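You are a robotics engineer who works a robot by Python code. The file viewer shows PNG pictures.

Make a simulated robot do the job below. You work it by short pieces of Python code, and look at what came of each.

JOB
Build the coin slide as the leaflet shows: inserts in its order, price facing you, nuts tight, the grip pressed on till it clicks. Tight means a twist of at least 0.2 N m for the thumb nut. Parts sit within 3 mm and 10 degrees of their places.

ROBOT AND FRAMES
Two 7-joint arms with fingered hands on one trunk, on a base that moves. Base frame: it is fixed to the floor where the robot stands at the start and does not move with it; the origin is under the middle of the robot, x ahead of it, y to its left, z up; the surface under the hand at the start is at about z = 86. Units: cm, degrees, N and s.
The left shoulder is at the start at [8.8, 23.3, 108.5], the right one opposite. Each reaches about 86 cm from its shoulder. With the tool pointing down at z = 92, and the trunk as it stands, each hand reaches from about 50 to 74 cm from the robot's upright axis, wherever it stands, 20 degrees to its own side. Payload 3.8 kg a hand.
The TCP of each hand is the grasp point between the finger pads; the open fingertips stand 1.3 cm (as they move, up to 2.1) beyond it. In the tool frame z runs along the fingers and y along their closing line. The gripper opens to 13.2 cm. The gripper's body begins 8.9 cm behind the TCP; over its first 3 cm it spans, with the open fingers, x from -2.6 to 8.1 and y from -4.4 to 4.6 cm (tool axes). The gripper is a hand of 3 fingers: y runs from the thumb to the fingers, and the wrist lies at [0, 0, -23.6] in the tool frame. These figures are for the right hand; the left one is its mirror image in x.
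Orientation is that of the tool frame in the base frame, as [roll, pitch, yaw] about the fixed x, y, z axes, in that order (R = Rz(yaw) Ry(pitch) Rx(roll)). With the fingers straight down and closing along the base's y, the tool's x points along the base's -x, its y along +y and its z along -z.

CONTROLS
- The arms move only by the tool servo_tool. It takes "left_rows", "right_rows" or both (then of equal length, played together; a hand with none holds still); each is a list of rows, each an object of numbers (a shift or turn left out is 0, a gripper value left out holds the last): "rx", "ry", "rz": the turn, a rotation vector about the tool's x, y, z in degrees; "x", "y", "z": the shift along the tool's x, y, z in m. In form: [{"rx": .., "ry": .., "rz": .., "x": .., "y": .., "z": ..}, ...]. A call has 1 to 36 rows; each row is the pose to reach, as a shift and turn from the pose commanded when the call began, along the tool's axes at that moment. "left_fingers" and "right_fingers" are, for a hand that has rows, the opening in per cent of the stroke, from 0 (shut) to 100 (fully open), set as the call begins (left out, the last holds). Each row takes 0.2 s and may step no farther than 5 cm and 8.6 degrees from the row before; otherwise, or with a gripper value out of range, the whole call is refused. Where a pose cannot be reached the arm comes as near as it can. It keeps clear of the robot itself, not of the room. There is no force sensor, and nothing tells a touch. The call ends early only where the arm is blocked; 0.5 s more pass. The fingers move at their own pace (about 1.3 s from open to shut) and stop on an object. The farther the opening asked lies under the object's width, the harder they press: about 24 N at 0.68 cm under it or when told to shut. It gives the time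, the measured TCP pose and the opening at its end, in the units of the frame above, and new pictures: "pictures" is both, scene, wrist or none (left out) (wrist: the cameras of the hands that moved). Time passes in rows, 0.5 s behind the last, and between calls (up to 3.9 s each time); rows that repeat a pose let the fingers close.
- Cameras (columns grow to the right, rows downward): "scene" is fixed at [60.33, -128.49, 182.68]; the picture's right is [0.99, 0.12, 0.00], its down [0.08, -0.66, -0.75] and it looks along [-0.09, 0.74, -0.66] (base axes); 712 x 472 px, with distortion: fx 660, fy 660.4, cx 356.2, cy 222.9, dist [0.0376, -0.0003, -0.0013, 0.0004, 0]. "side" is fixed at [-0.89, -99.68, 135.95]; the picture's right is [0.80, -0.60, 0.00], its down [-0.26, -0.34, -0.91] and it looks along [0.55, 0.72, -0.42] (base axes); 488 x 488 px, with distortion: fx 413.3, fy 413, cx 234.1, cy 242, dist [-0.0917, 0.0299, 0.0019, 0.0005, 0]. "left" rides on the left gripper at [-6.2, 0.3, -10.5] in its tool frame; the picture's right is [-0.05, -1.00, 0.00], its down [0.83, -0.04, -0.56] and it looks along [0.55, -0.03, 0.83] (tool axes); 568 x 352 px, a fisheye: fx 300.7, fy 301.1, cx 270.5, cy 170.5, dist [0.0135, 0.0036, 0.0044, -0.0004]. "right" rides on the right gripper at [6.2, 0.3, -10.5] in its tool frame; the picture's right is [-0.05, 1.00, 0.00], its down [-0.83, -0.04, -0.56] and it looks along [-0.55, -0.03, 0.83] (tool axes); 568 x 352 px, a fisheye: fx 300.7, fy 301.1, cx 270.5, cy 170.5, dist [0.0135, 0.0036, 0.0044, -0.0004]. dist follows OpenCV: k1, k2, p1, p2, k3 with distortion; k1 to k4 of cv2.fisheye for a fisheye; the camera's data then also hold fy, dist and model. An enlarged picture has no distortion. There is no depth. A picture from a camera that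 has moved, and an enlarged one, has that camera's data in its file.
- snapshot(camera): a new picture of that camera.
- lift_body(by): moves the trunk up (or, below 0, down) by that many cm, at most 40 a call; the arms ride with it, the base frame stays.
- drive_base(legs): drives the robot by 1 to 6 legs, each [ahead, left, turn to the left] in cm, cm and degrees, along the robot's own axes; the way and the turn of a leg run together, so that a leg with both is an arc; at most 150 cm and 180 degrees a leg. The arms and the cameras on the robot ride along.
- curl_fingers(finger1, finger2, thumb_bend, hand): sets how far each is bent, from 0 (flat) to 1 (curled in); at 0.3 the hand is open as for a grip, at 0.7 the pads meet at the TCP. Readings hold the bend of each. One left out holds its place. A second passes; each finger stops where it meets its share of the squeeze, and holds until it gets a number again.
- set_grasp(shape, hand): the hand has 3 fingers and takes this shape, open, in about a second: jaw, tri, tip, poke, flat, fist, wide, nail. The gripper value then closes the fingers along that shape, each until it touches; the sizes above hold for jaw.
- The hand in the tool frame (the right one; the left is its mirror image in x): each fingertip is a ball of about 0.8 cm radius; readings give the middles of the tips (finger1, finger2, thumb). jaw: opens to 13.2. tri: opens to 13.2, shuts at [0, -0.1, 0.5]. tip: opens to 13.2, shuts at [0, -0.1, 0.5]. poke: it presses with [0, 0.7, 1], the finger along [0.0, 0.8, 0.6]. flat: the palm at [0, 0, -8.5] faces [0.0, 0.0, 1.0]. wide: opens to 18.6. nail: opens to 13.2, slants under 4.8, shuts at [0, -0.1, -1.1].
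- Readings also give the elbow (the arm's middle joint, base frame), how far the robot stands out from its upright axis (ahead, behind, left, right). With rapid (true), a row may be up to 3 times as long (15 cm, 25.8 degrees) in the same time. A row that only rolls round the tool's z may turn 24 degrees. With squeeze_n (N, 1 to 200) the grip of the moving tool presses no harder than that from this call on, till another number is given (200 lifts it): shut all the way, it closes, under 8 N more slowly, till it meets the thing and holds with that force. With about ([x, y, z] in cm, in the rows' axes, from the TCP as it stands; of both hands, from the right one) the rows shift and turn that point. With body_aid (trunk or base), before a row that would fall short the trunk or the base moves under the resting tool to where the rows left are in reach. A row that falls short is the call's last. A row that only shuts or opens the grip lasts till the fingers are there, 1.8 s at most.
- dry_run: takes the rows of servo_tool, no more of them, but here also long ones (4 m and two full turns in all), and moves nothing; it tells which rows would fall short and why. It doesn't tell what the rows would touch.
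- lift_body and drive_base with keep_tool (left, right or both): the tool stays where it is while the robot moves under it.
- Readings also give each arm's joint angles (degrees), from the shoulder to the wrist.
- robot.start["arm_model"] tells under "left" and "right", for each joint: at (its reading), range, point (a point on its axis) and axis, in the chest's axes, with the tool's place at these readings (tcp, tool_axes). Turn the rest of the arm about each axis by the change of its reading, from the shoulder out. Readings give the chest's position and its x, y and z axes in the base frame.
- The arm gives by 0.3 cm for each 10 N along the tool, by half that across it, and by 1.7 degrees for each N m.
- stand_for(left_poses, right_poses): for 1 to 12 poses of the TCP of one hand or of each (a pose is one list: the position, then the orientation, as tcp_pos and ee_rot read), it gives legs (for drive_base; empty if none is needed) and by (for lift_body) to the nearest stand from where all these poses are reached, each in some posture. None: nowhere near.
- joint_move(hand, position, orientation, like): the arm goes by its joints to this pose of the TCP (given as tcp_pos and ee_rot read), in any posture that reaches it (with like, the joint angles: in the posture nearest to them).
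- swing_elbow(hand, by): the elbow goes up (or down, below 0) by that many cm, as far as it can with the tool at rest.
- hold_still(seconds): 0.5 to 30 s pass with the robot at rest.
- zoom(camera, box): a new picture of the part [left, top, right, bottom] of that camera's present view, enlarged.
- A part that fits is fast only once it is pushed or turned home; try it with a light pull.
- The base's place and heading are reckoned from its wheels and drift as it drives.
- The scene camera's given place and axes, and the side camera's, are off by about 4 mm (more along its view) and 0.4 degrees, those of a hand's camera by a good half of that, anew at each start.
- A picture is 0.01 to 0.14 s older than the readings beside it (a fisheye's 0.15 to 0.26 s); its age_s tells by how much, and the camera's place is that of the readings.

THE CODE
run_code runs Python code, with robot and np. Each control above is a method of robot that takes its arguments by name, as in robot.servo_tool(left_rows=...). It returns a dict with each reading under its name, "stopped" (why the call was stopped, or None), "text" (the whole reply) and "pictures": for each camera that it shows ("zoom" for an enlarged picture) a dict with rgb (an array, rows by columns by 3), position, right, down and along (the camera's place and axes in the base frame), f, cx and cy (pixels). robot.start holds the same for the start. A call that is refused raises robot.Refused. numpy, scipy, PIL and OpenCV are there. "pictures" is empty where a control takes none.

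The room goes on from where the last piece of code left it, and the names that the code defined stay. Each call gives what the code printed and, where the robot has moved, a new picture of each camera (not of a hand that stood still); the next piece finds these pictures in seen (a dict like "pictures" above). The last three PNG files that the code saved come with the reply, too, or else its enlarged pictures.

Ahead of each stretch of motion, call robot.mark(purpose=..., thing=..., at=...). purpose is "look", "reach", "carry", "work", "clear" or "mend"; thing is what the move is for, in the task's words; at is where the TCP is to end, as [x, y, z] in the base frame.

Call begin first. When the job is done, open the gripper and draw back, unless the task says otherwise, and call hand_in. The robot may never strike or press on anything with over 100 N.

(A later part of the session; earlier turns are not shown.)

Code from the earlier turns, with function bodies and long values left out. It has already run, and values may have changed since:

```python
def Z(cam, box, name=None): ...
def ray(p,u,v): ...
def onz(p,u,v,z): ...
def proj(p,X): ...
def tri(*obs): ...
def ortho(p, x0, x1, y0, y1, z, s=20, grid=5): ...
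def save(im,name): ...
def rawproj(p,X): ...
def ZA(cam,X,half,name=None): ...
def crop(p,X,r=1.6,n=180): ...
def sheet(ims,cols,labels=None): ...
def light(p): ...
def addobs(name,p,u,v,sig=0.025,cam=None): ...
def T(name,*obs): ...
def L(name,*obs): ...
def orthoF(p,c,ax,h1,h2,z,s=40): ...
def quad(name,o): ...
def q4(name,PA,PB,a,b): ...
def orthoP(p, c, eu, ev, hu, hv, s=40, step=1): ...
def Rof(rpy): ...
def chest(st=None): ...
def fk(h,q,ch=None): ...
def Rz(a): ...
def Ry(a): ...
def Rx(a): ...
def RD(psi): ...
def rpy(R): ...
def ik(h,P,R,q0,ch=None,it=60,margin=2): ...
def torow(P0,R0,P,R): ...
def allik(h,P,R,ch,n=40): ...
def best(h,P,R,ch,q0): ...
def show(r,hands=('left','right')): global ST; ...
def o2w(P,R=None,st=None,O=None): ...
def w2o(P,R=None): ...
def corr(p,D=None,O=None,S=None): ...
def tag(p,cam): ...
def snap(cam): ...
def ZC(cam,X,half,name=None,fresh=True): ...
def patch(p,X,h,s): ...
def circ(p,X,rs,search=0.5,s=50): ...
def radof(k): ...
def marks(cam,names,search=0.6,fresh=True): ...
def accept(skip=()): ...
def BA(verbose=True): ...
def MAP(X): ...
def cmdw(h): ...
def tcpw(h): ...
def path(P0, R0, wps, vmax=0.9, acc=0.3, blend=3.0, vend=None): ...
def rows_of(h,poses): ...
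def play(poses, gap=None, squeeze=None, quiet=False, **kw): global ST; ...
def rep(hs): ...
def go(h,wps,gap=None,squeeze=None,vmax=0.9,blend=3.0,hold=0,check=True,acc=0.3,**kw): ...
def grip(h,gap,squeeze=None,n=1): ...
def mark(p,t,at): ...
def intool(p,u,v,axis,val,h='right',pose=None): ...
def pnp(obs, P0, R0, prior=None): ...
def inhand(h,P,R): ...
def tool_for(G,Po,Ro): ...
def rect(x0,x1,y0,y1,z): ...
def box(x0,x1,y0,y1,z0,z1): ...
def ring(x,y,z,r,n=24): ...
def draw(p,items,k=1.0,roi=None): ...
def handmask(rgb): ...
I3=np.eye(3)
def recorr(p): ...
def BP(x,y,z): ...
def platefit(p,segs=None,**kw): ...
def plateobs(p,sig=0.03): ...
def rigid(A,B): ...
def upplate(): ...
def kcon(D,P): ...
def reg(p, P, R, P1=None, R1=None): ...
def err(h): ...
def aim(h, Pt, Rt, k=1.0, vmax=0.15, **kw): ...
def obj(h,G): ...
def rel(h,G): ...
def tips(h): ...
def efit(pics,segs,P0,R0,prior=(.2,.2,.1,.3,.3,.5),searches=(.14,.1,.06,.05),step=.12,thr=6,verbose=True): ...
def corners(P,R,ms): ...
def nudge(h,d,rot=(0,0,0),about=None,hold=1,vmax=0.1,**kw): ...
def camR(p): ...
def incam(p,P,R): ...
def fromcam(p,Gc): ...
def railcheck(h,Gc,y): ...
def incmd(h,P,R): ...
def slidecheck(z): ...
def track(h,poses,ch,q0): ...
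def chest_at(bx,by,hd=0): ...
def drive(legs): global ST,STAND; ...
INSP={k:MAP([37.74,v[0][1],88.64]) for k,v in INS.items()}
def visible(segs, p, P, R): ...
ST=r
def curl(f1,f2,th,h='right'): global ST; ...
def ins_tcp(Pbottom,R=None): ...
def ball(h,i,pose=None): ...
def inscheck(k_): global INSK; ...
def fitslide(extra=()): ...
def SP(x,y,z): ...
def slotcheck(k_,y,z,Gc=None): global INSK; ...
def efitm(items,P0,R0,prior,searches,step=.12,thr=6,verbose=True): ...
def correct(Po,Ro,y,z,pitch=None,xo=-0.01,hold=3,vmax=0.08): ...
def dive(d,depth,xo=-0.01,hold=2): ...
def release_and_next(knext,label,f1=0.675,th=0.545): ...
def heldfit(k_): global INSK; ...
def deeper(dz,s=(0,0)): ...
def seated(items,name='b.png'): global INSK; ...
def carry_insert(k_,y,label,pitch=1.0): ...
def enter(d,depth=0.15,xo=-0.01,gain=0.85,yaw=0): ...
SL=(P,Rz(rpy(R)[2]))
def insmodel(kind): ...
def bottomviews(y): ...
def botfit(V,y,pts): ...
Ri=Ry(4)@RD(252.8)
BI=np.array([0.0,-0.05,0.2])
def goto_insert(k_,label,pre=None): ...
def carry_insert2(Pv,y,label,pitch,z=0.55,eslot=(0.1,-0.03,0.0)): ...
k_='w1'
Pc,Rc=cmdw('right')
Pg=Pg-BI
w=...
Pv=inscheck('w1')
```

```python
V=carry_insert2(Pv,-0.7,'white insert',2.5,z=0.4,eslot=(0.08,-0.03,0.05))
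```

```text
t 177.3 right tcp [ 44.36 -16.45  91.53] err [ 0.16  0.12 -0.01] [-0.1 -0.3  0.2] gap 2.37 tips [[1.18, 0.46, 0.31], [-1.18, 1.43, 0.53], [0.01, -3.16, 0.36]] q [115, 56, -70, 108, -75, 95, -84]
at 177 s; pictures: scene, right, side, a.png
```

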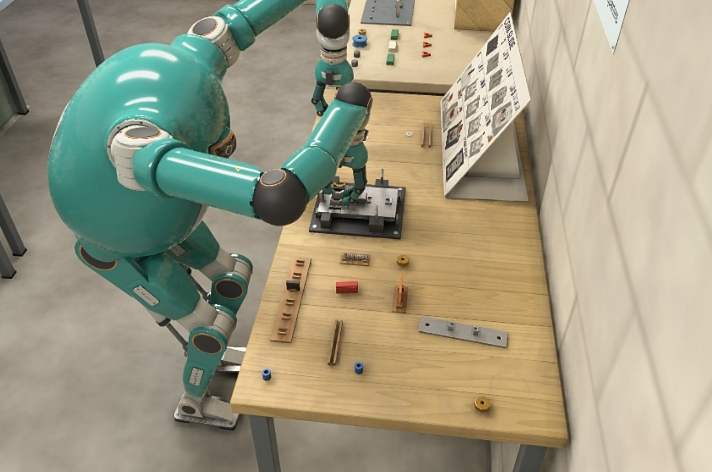

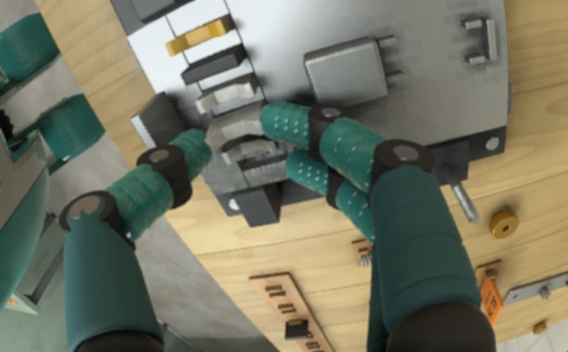

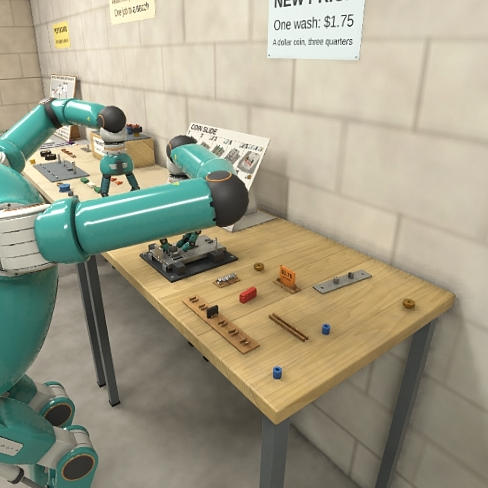

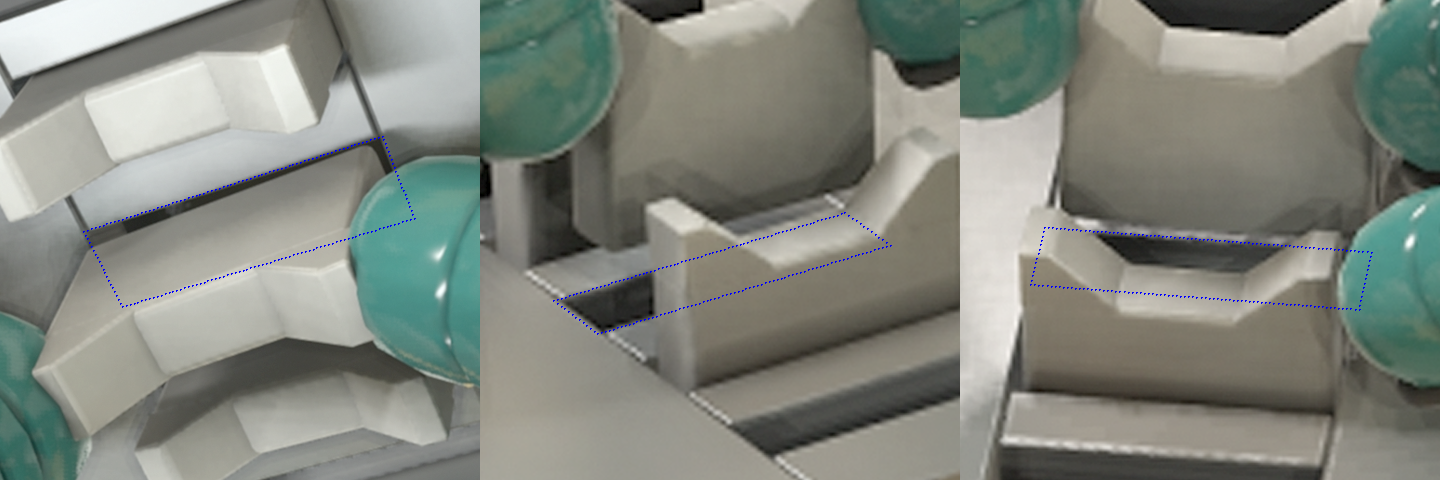

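```python
Po,Ro,d=botfit(V,-0.7,[(89,250),(374,142),(611,251),(574,228),(874,172),(1059,203)])
for i in range(3): print(i,(SL[1].T@(ball('right',i)-SP(0,0,0))).round(2))
```

```text
pnp [ 43.01 -15.47  89.36] rpy [-2.2  2.2  1.9] res [0.   0.01 0.05 0.02 0.01 0.08]
bottom rel slot [0.153 0.185 0.562]
0 [-2.55 -0.5   2.34]
1 [-2.33 -3.04  2.1 ]
2 [-6.33 -0.55  2.69]
at 177 s; pictures: none, as the robot has not moved
```

```python
nudge('right',(-0.17,-0.15,-0.38),hold=3)
V=bottomviews(-0.7)
```

```text
t 178.4 right tcp [ 43.97 -16.63  91.19] err [-0.06  0.09  0.03] [-0.1 -0.3  0.2] gap 2.37 tips [[1.18, 0.46, 0.31], [-1.18, 1.43, 0.53], [0.01, -3.16, 0.36]] q [114, 56, -70, 109, -76, 94, -84]
at 178 s; pictures: scene, right, side, a.png
```

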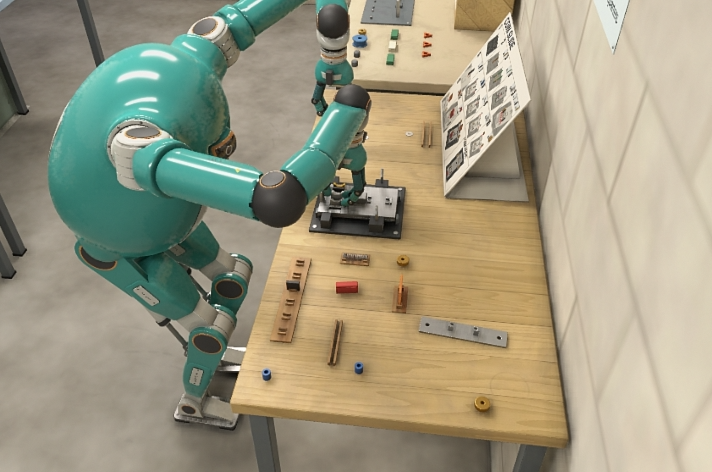

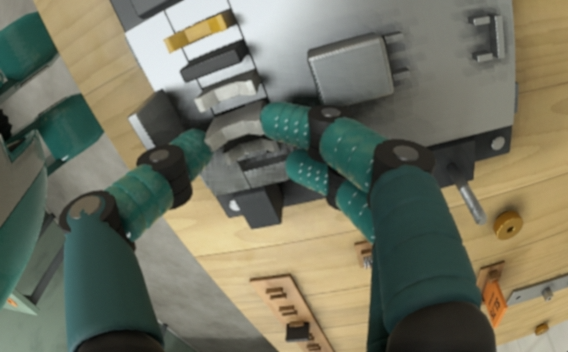

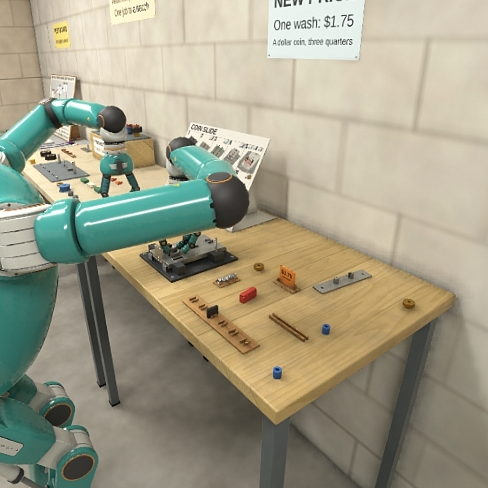

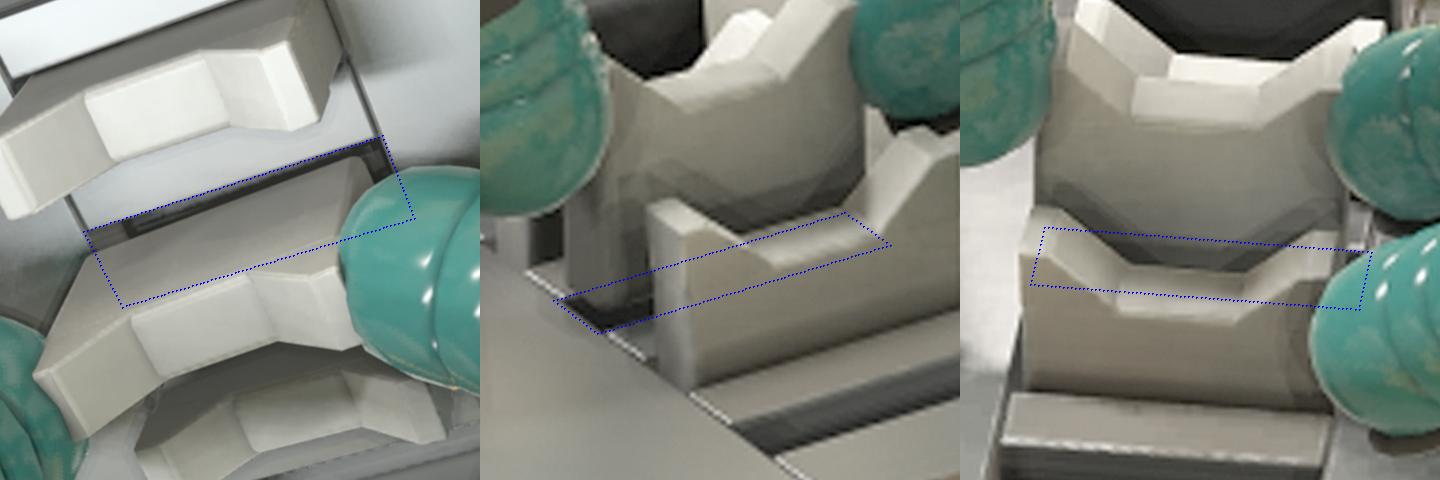

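```python
Po,Ro,d=botfit(V,-0.7,[(86,254),(362,153),(602,306),(565,282),None,None])
```

```text
pnp [ 42.81 -15.63  89.  ] rpy [0.3 0.1 2.5] res [0.02 0.   0.02 0.  ]
bottom rel slot [-0.042  0.023  0.207]
at 178 s; pictures: none, as the robot has not moved
```

```python
Pc,Rc=cmdw('right')
ps=[(Pc+np.array(s),Rc) for s in ((0.01,-0.01,-0.1),(0.01,-0.01,-0.22),(0.01,-0.01,-0.34),(0.01,-0.01,-0.43))]
play({'right':ps+[ps[-1]]*3})
V=bottomviews(-0.7)
```

```text
t 180.1 right tcp [ 44.12 -16.7   90.89] err [0.08 0.03 0.16] [-0.2 -0.   0.1] gap 2.44 tips [[1.18, 0.46, 0.31], [-1.18, 1.43, 0.53], [0.06, -3.31, 0.35]] q [114, 56, -70, 109, -76, 94, -84]
at 180 s; pictures: scene, right, side, a.png
```

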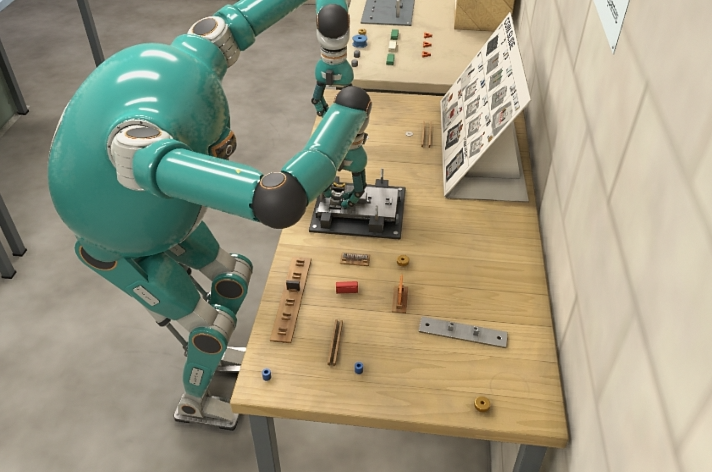

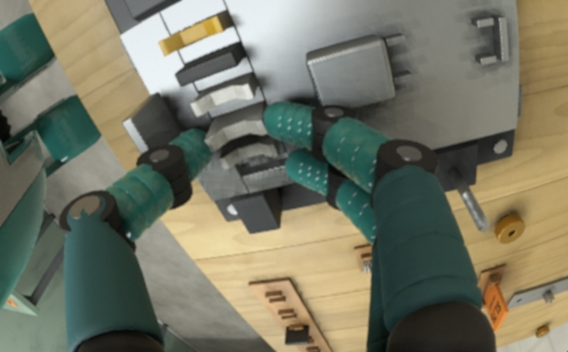

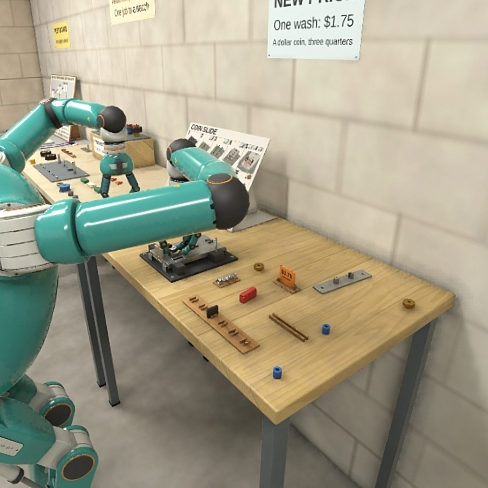

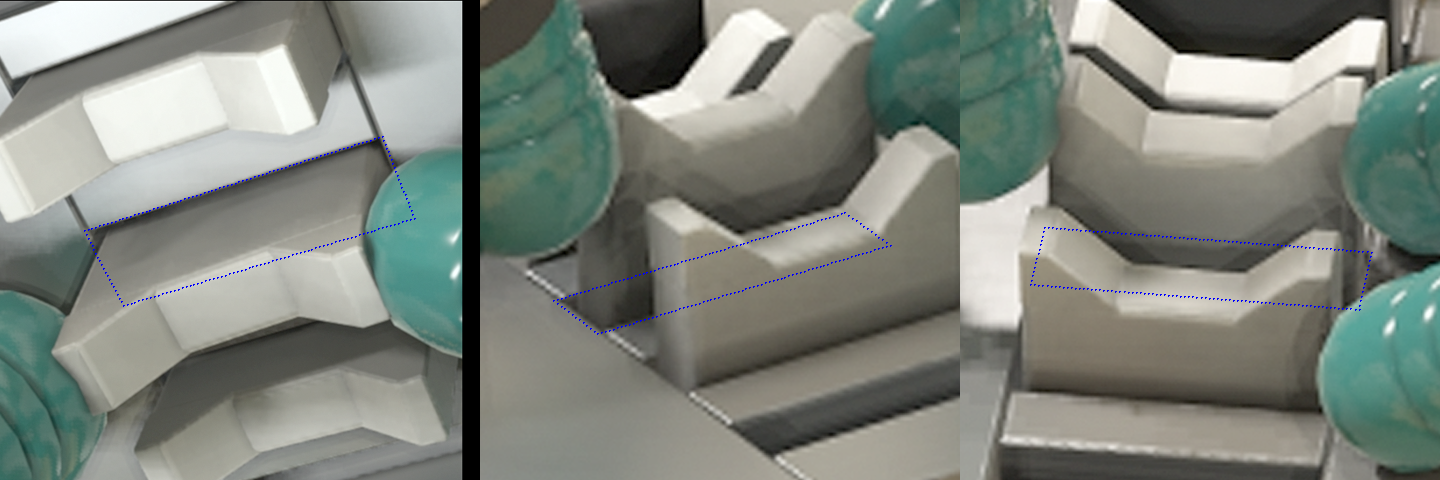

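```python
mark('clear','white insert',cmdw('right')[0])
curl(0.69,None,0.547)
V=bottomviews(-0.7)
```

```text
t 181.1 right tcp [ 44.26 -16.72  90.94] err [0.22 0.01 0.21] [-0.2 -0.4  0. ] gap 2.81 tips [[1.16, 0.69, 0.31], [-1.18, 1.43, 0.53], [-0.05, -3.54, 0.37]] q [114, 56, -70, 109, -76, 94, -84]
  bend [0.71, 0.66, 0.54] None
at 181 s; pictures: scene, right, side, a.png
```

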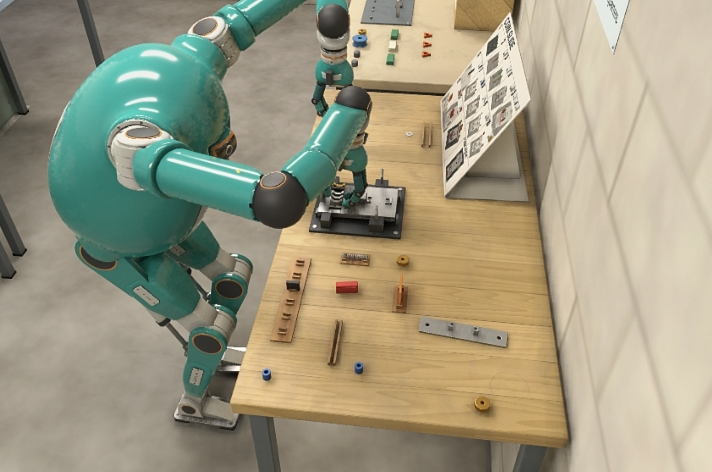

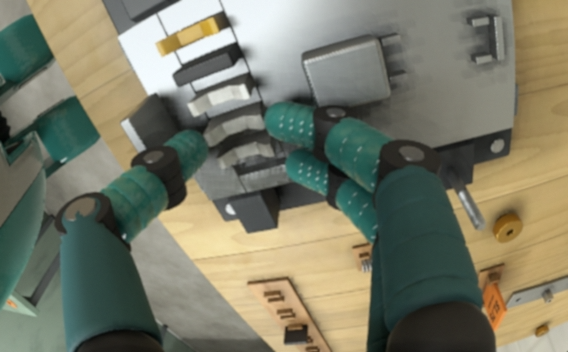

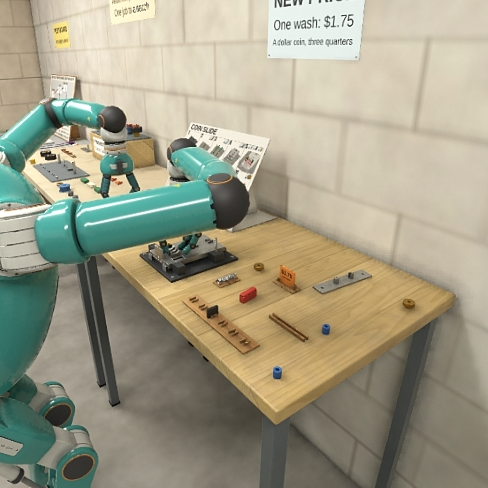

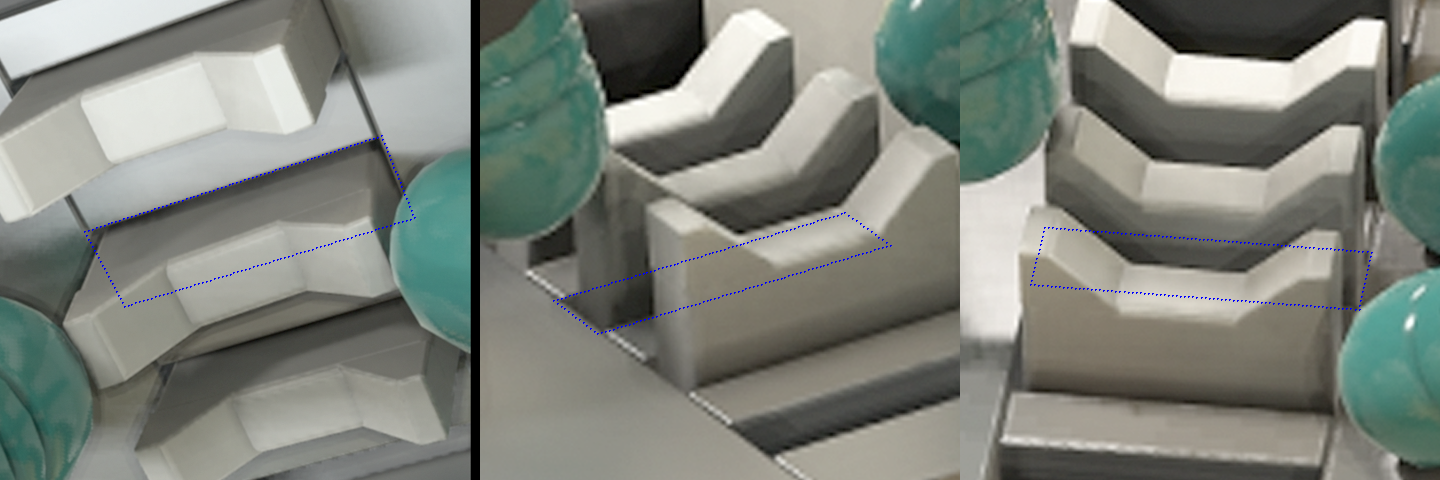

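```python
HG=2.05
print(INSP['b1'])
Pv=goto_insert('b1','black insert',(0.693,None,0.525))
```

```text
[ 37.712 -41.135  88.551]
t 183.7 right tcp [ 38.87 -42.18  90.41] err [-0.12 -0.08 -0.  ] [ 0.   0.1 -0.1] gap 3.14 tips [[1.17, 0.89, 0.51], [-1.18, 1.43, 0.53], [0.04, -3.57, 0.38]] q [97, 103, -65, 124, -74, 88, -117]
t 184.5 right tcp [ 38.86 -42.17  90.42] err [-0.13 -0.07  0.01] [-0.1  0.2 -0.1] gap 3.43 tips [[1.17, 0.89, 0.51], [-1.18, 1.43, 0.53], [0.06, -3.83, 0.43]] q [97, 103, -65, 124, -74, 88, -117]
  bend [0.69, 0.66, 0.52] None
t 185.8 right tcp [ 39.01 -42.14  88.53] err [ 0.02 -0.04  0.02] [-0.1  0.2 -0.1] gap 3.43 tips [[1.17, 0.89, 0.51], [-1.18, 1.43, 0.53], [0.06, -3.83, 0.43]] q [95, 102, -66, 125, -76, 86, -117]
efit d [ 0.084  0.094 -0.053] rot [-0.2   0.02  0.18] n 230 of 264 med 0.008
thumb [-2.45  0.1   2.07] f1 [ 2.37 -0.25  1.63] f2 [ 2.18 -2.65  1.63]
at 186 s; pictures: scene, right, side, a.png
```

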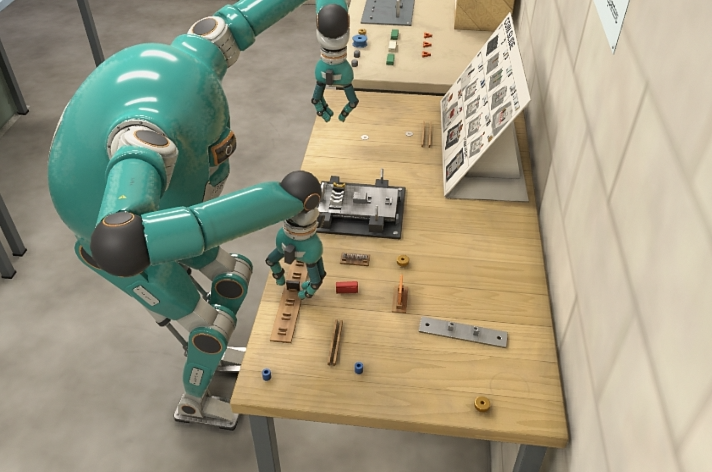

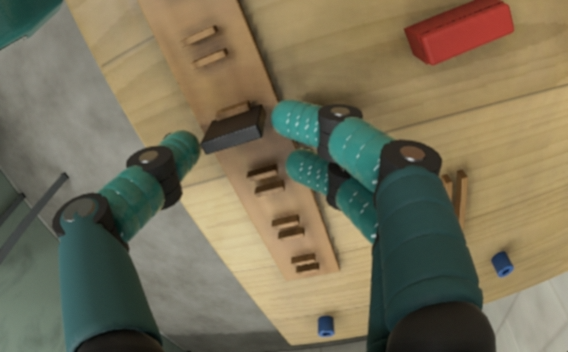

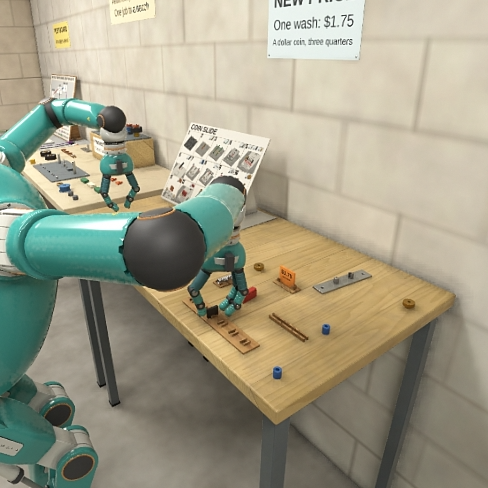

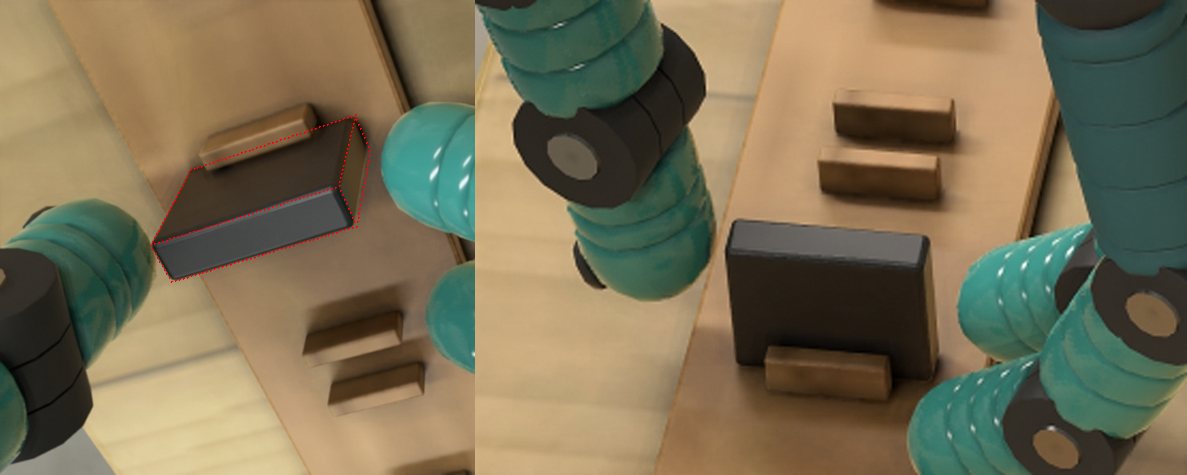

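```python
curl(0.728,None,0.563)
Pv=inscheck('b1')
if 2.2<ST['right_gap'] if 'right_gap' in ST else True: pass
print([k for k in ST if k.startswith('right')])
tp=np.linalg.norm(ball('right',0)-ball('right',2)); print(tp)
if 3.65<tp<4.1 and abs((ball('right',0)-Pv)[1])<0.2 and abs((ball('right',2)-Pv)[1])<0.2:
    V=carry_insert2(Pv,-3.5,'black insert',0,z=0.3,eslot=(0.1,0.03,0.03))
```

```text
t 187.0 right tcp [ 39.02 -42.15  88.54] err [ 0.03 -0.05  0.03] [-0.1  0.2 -0.1] gap 2.4 tips [[1.21, 0.42, 0.31], [-1.18, 1.43, 0.53], [-0.01, -3.23, 0.36]] q [95, 102, -66, 125, -76, 86, -117]
  bend [0.72, 0.66, 0.56] None
efit d [ 0.244  0.002 -0.034] rot [-0.19  0.03  0.67] n 158 of 264 med 0.013
thumb [-2.04 -0.06  2.09] f1 [1.8  0.01 1.86] f2 [ 2.03 -2.57  1.62]
['right_tcp_pos', 'right_ee_rot', 'right_finger_gap', 'right_shape', 'right_bend', 'right_fingertips', 'right_joint angles', 'right_elbow']
3.8488180003736225
t 190.3 right tcp [ 43.97 -19.45  91.35] err [0.13 0.06 0.06] [ 0.  -0.   0.2] gap 2.38 tips [[1.21, 0.42, 0.31], [-1.18, 1.43, 0.53], [-0.01, -3.23, 0.36]] q [113, 61, -69, 113, -77, 94, -85]
at 190 s; pictures: scene, right, side, a.png
```

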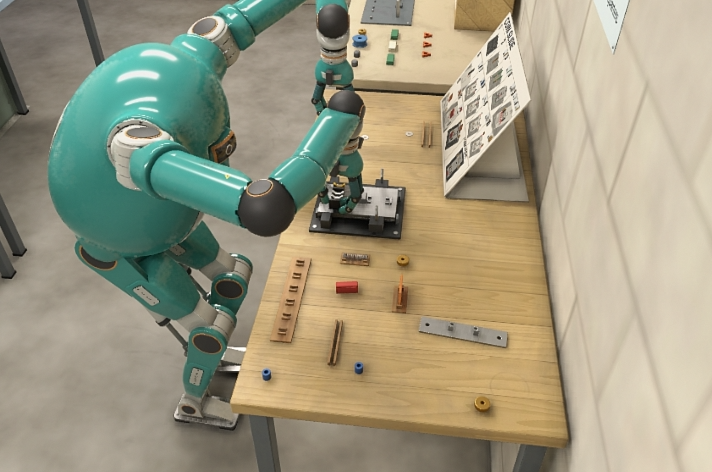

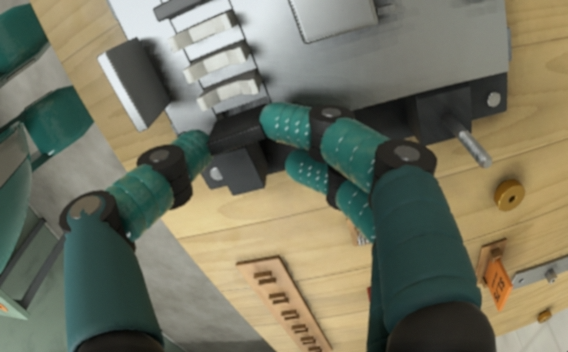

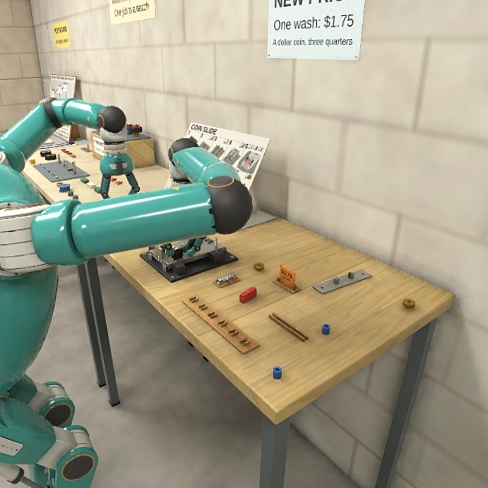

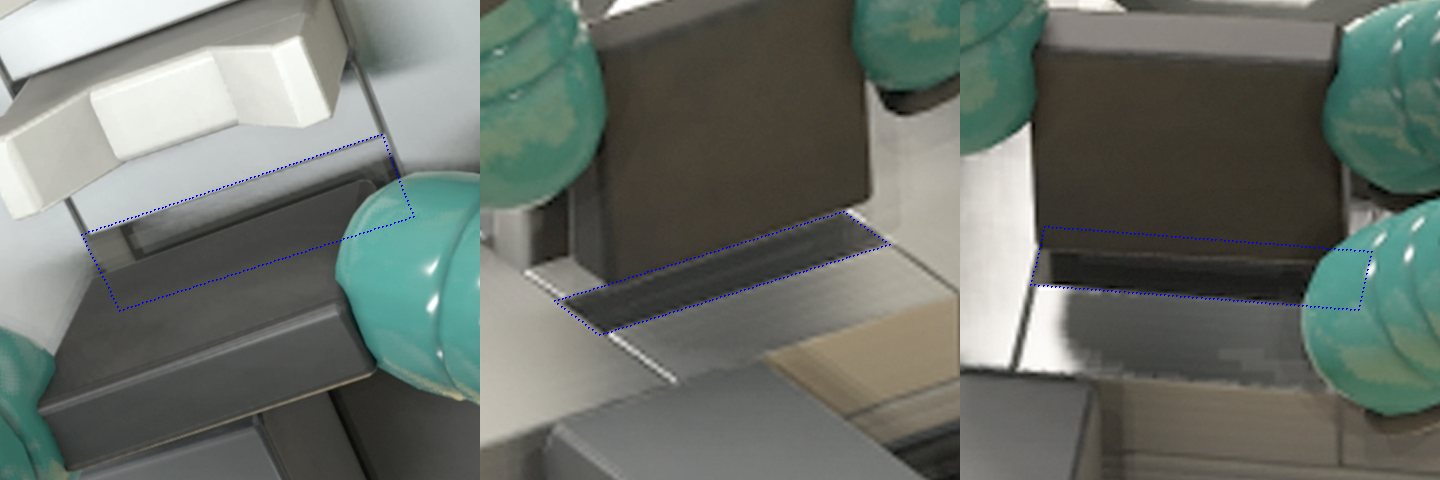

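```python
Po,Ro,d=botfit(V,-3.5,[(100,275),(372,177),(611,284),(574,259),(873,198),(1038,249)])
```

```text
pnp [ 42.86 -18.56  89.24] rpy [-0.2 -0.2  1.4] res [0.06 0.01 0.01 0.02 0.02 0.04]
bottom rel slot [ 0.009 -0.102  0.439]
at 190 s; pictures: none, as the robot has not moved
```

```python
nudge('right',(-0.04,0.08,-0.3),hold=3)
V=bottomviews(-3.5)
```

```text
t 191.4 right tcp [ 43.88 -19.52  90.99] err [ 0.08 -0.09 -0.  ] [ 0.  -0.   0.2] gap 2.38 tips [[1.21, 0.42, 0.31], [-1.18, 1.43, 0.53], [-0.01, -3.23, 0.36]] q [112, 61, -69, 113, -77, 94, -85]
at 191 s; pictures: scene, right, side, a.png
```

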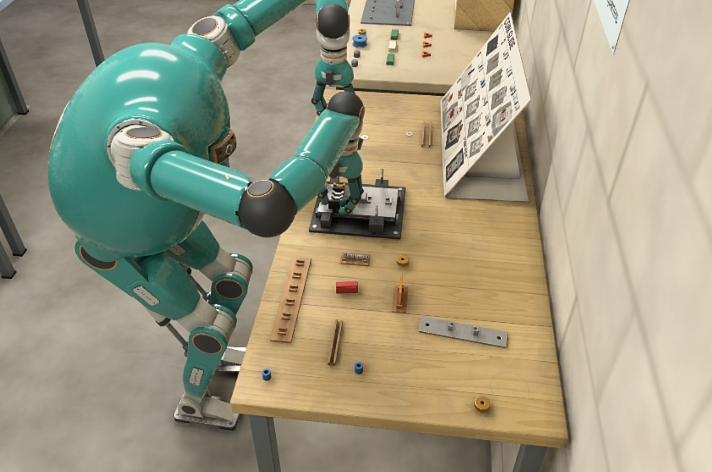

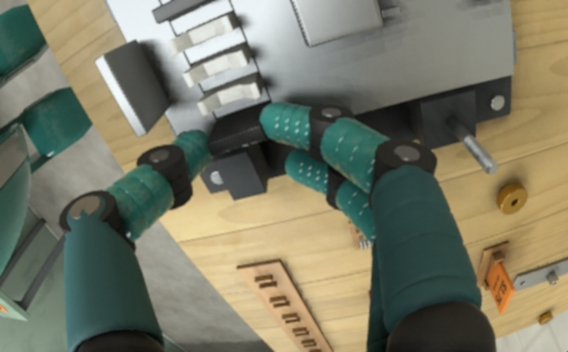

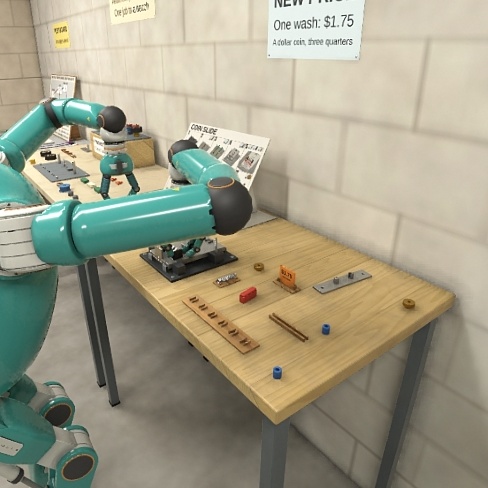

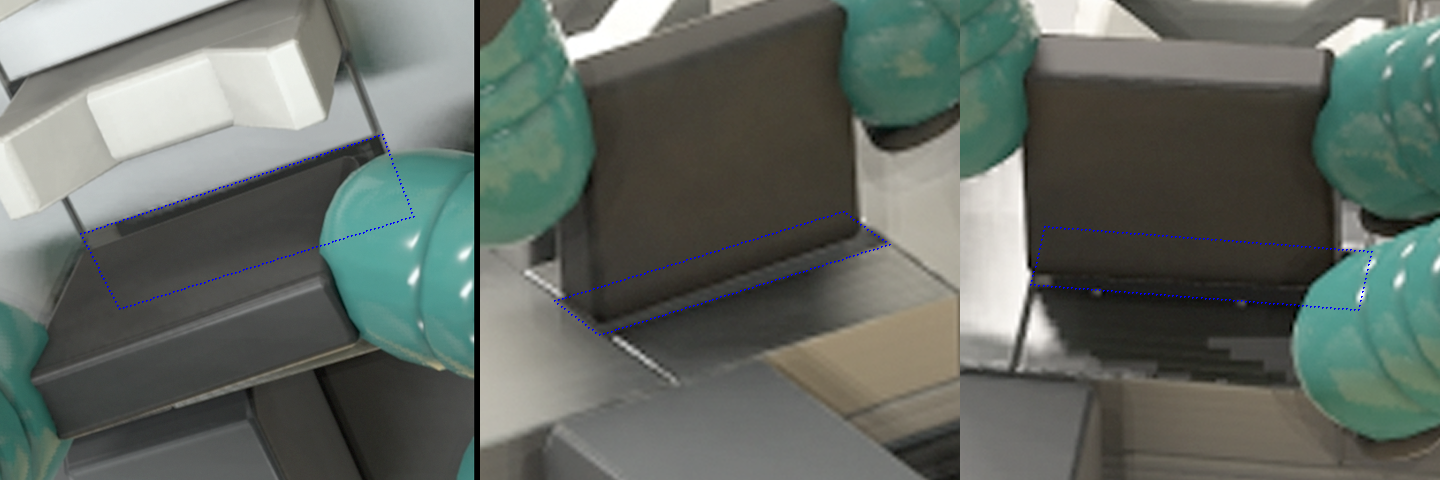

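```python
Po,Ro,d=botfit(V,-3.5,[(82,252),(355,154),(598,320),(562,294),(859,229),(1030,272)])
```

```text
pnp [ 42.74 -18.45  88.92] rpy [ 0.8 -0.8  2.1] res [0.02 0.02 0.02 0.02 0.01 0.02]
bottom rel slot [-0.104  0.006  0.123]
at 191 s; pictures: none, as the robot has not moved
```

```python
Pc,Rc=cmdw('right')
ps=[(Pc+np.array(s),Rc) for s in ((0.07,0,0.02),(0.07,0,0.0),(0.07,0,-0.14),(0.07,0,-0.3),(0.07,0,-0.45))]
play({'right':ps+[ps[-1]]*2})
V=bottomviews(-3.5)
```

```text
t 192.9 right tcp [ 43.99 -19.32  90.56] err [0.12 0.11 0.02] [ 0.  -0.   0.2] gap 2.38 tips [[1.21, 0.42, 0.31], [-1.18, 1.43, 0.53], [-0.01, -3.23, 0.36]] q [112, 61, -69, 113, -78, 93, -85]
at 193 s; pictures: scene, right, side, a.png
```

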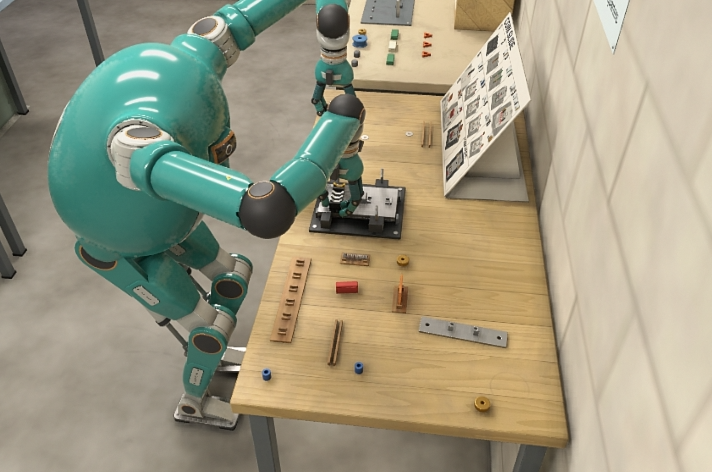

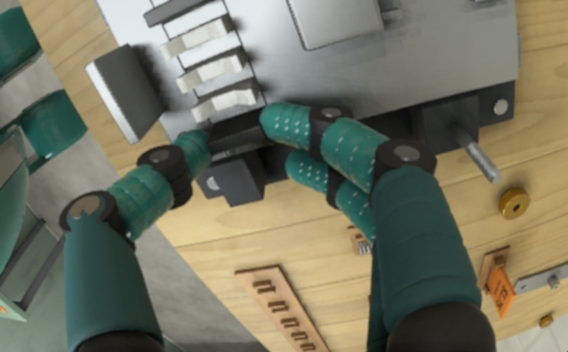

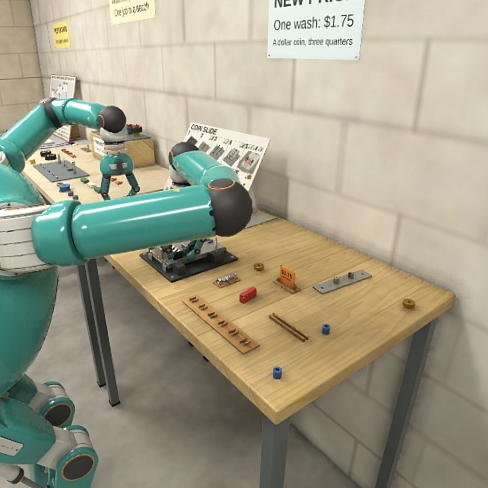

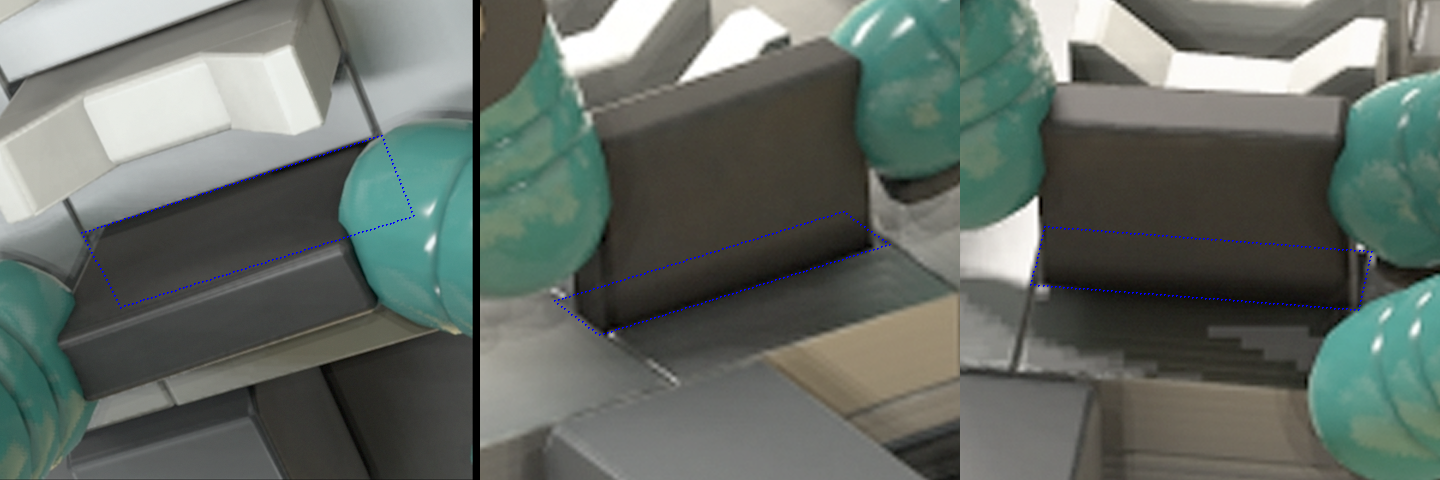

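```python
mark('clear','black insert',cmdw('right')[0])
curl(0.69,None,0.535)
seated([('b1',-3.5),('w1',-2.1),('w1',-0.7)])
SPR=MAP(np.array([48.75,-31.11,86.95])); print(SPR)
def cyl(L,r,n=20):
    S=[]
    for x in(-L/2,L/2):
        pts=[[x,r*np.cos(a),r*np.sin(a)] for a in np.linspace(0,2*np.pi,n+1)]; S+=list(zip(pts,pts[1:]))
    return S
a=ZC('scene',SPR,22); b=ZC('side',SPR,18)
save(np.hstack([draw(a,[(cyl(5,.62),SPR,I3,(255,0,0))])[:470],draw(b,[(cyl(5,.62),SPR,I3,(255,0,0))])[:470]]),'c.png')
```

```text
t 194.1 right tcp [ 44.   -19.33  90.57] err [0.13 0.1  0.03] [ 0.  -0.   0.2] gap 3.18 tips [[1.23, 0.81, 0.5], [-1.18, 1.43, 0.53], [-0.05, -3.7, 0.34]] q [112, 61, -69, 113, -78, 93, -85]
  bend [0.7, 0.66, 0.53] None
[ 48.755 -31.032  86.854]
at 194 s; pictures: scene, right, side, b.png, c.png
```

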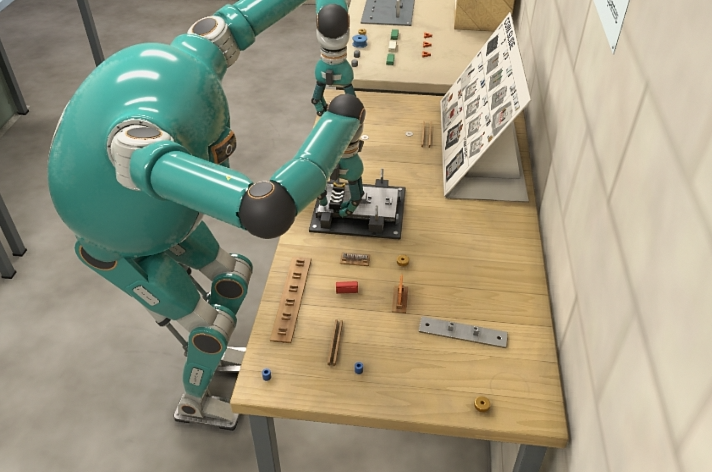

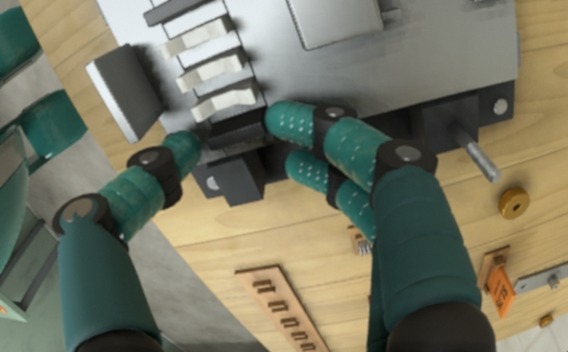

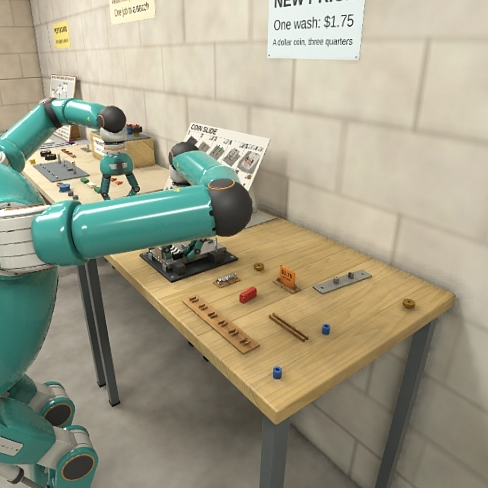

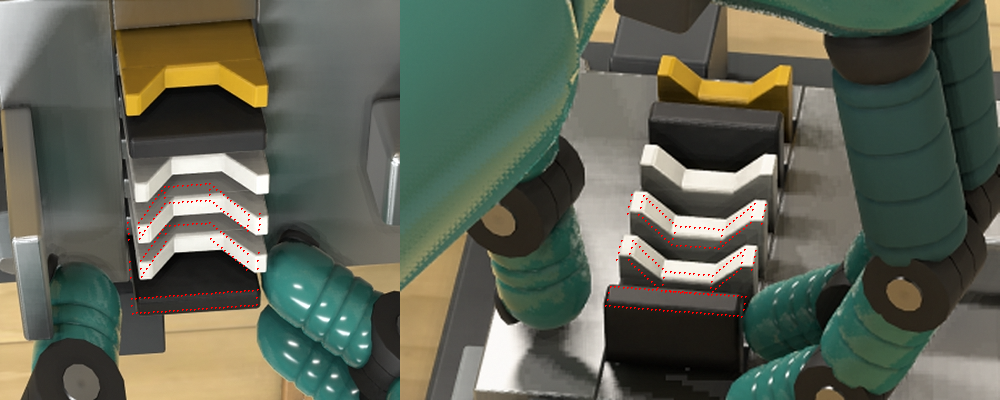

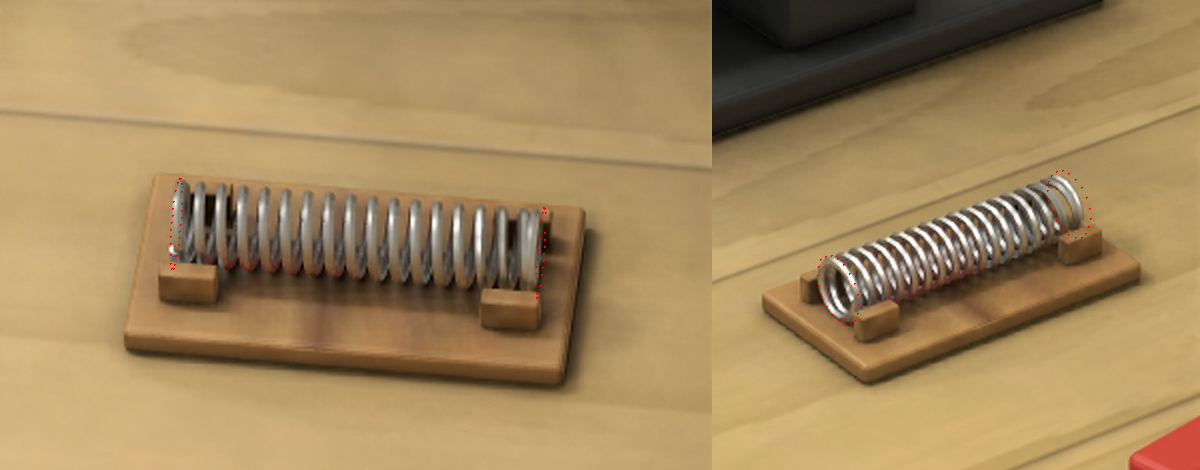

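```python
Pc,Rc=cmdw('right'); BT=SPR[2]-0.62
Rs=RD(180)
mark('reach','spring',[SPR[0],SPR[1],BT])
go('right',[(Pc+[0,0,2.2],Rc,0.3),(Pc+[1,-3,4],RD(240)),([SPR[0],SPR[1],92.5],Rs)],blend=2.0,acc=0.35)
ST=robot.set_grasp(shape='nail',hand='right'); rep(['right'])
go('right',[([SPR[0],SPR[1],BT+1.8],Rs)],gap=2.4,vmax=0.2,hold=3,squeeze=8)
c=ZC('right',SPR,75); a=ZC('side',tcpw('right')[0]+[0,0,3],50); b=ZC('scene',tcpw('right')[0]+[0,0,3],60)
save(draw(c,[(cyl(5,.62),SPR,I3,(255,0,0))]),'a.png'); save(np.hstack([a['rgb'][:470],b['rgb'][:470]]),'b.png')
```

```text
t 197.2 right tcp [ 48.81 -31.14  92.56] err [ 0.05 -0.1   0.06] [-0.2 -0.   0. ] gap 3.38 tips [[1.2, 1.1, 0.58], [-1.18, 1.43, 0.53], [-0.05, -3.7, 0.34]] q [114, 78, -73, 109, -77, 92, -33]
t 198.1 right tcp [ 48.79 -31.14  92.56] err [ 0.03 -0.1   0.06] [-0.2 -0.   0.1] gap 13.06 tips [[1.22, 7.02, 0.75], [-1.2, 7.04, 0.64], [0.05, -7.38, 0.49]] q [114, 78, -73, 109, -77, 92, -33]
t 200.4 right tcp [ 48.7  -30.88  88.23] err [-0.06  0.16  0.2 ] [-0.2 -0.   0.1] gap 2.62 tips [[1.17, 2.02, -1.08], [-1.25, 2.06, -1.14], [-0.02, -2.28, -1.19]] q [109, 77, -75, 111, -82, 87, -32]
at 200 s; pictures: scene, right, side, a.png, b.png
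```

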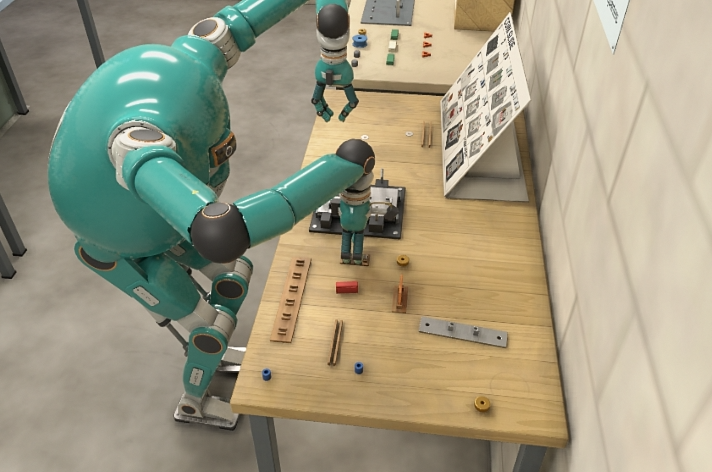

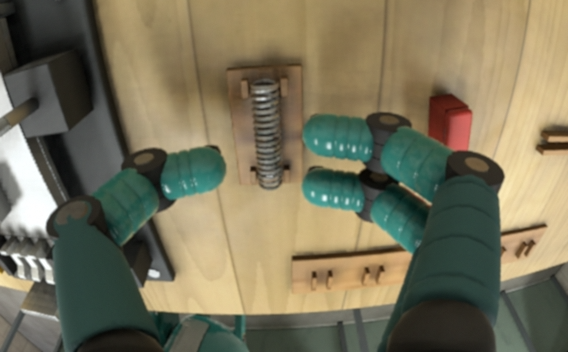

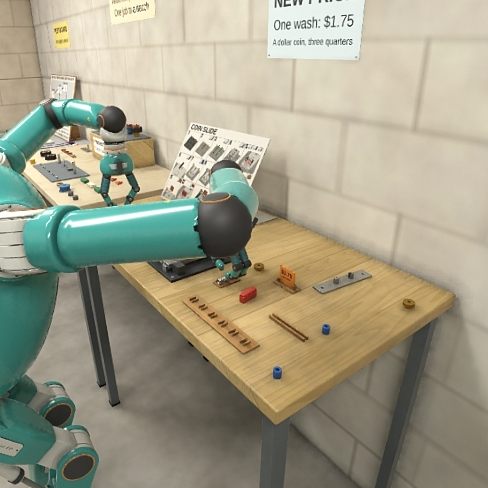

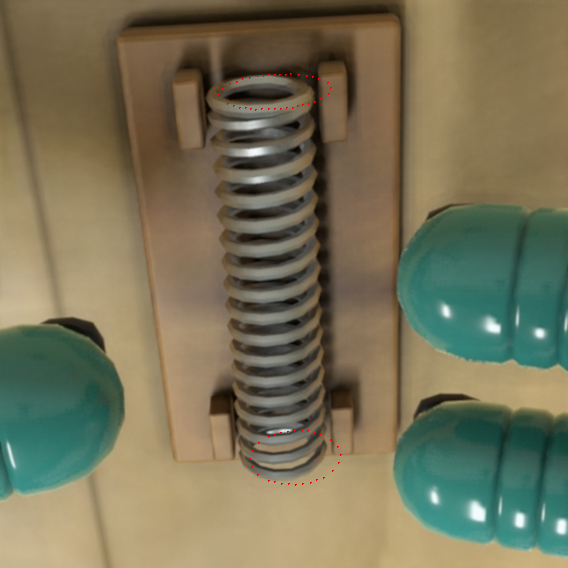

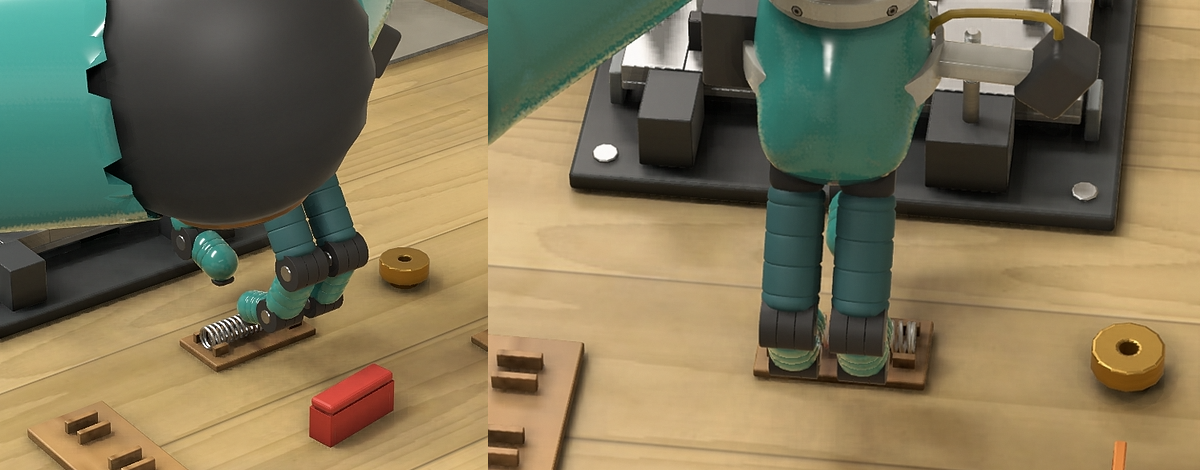

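```python
w=corr(snap('right')) if False else None
```

```text
at 200 s; pictures: none, as the robot has not moved
```

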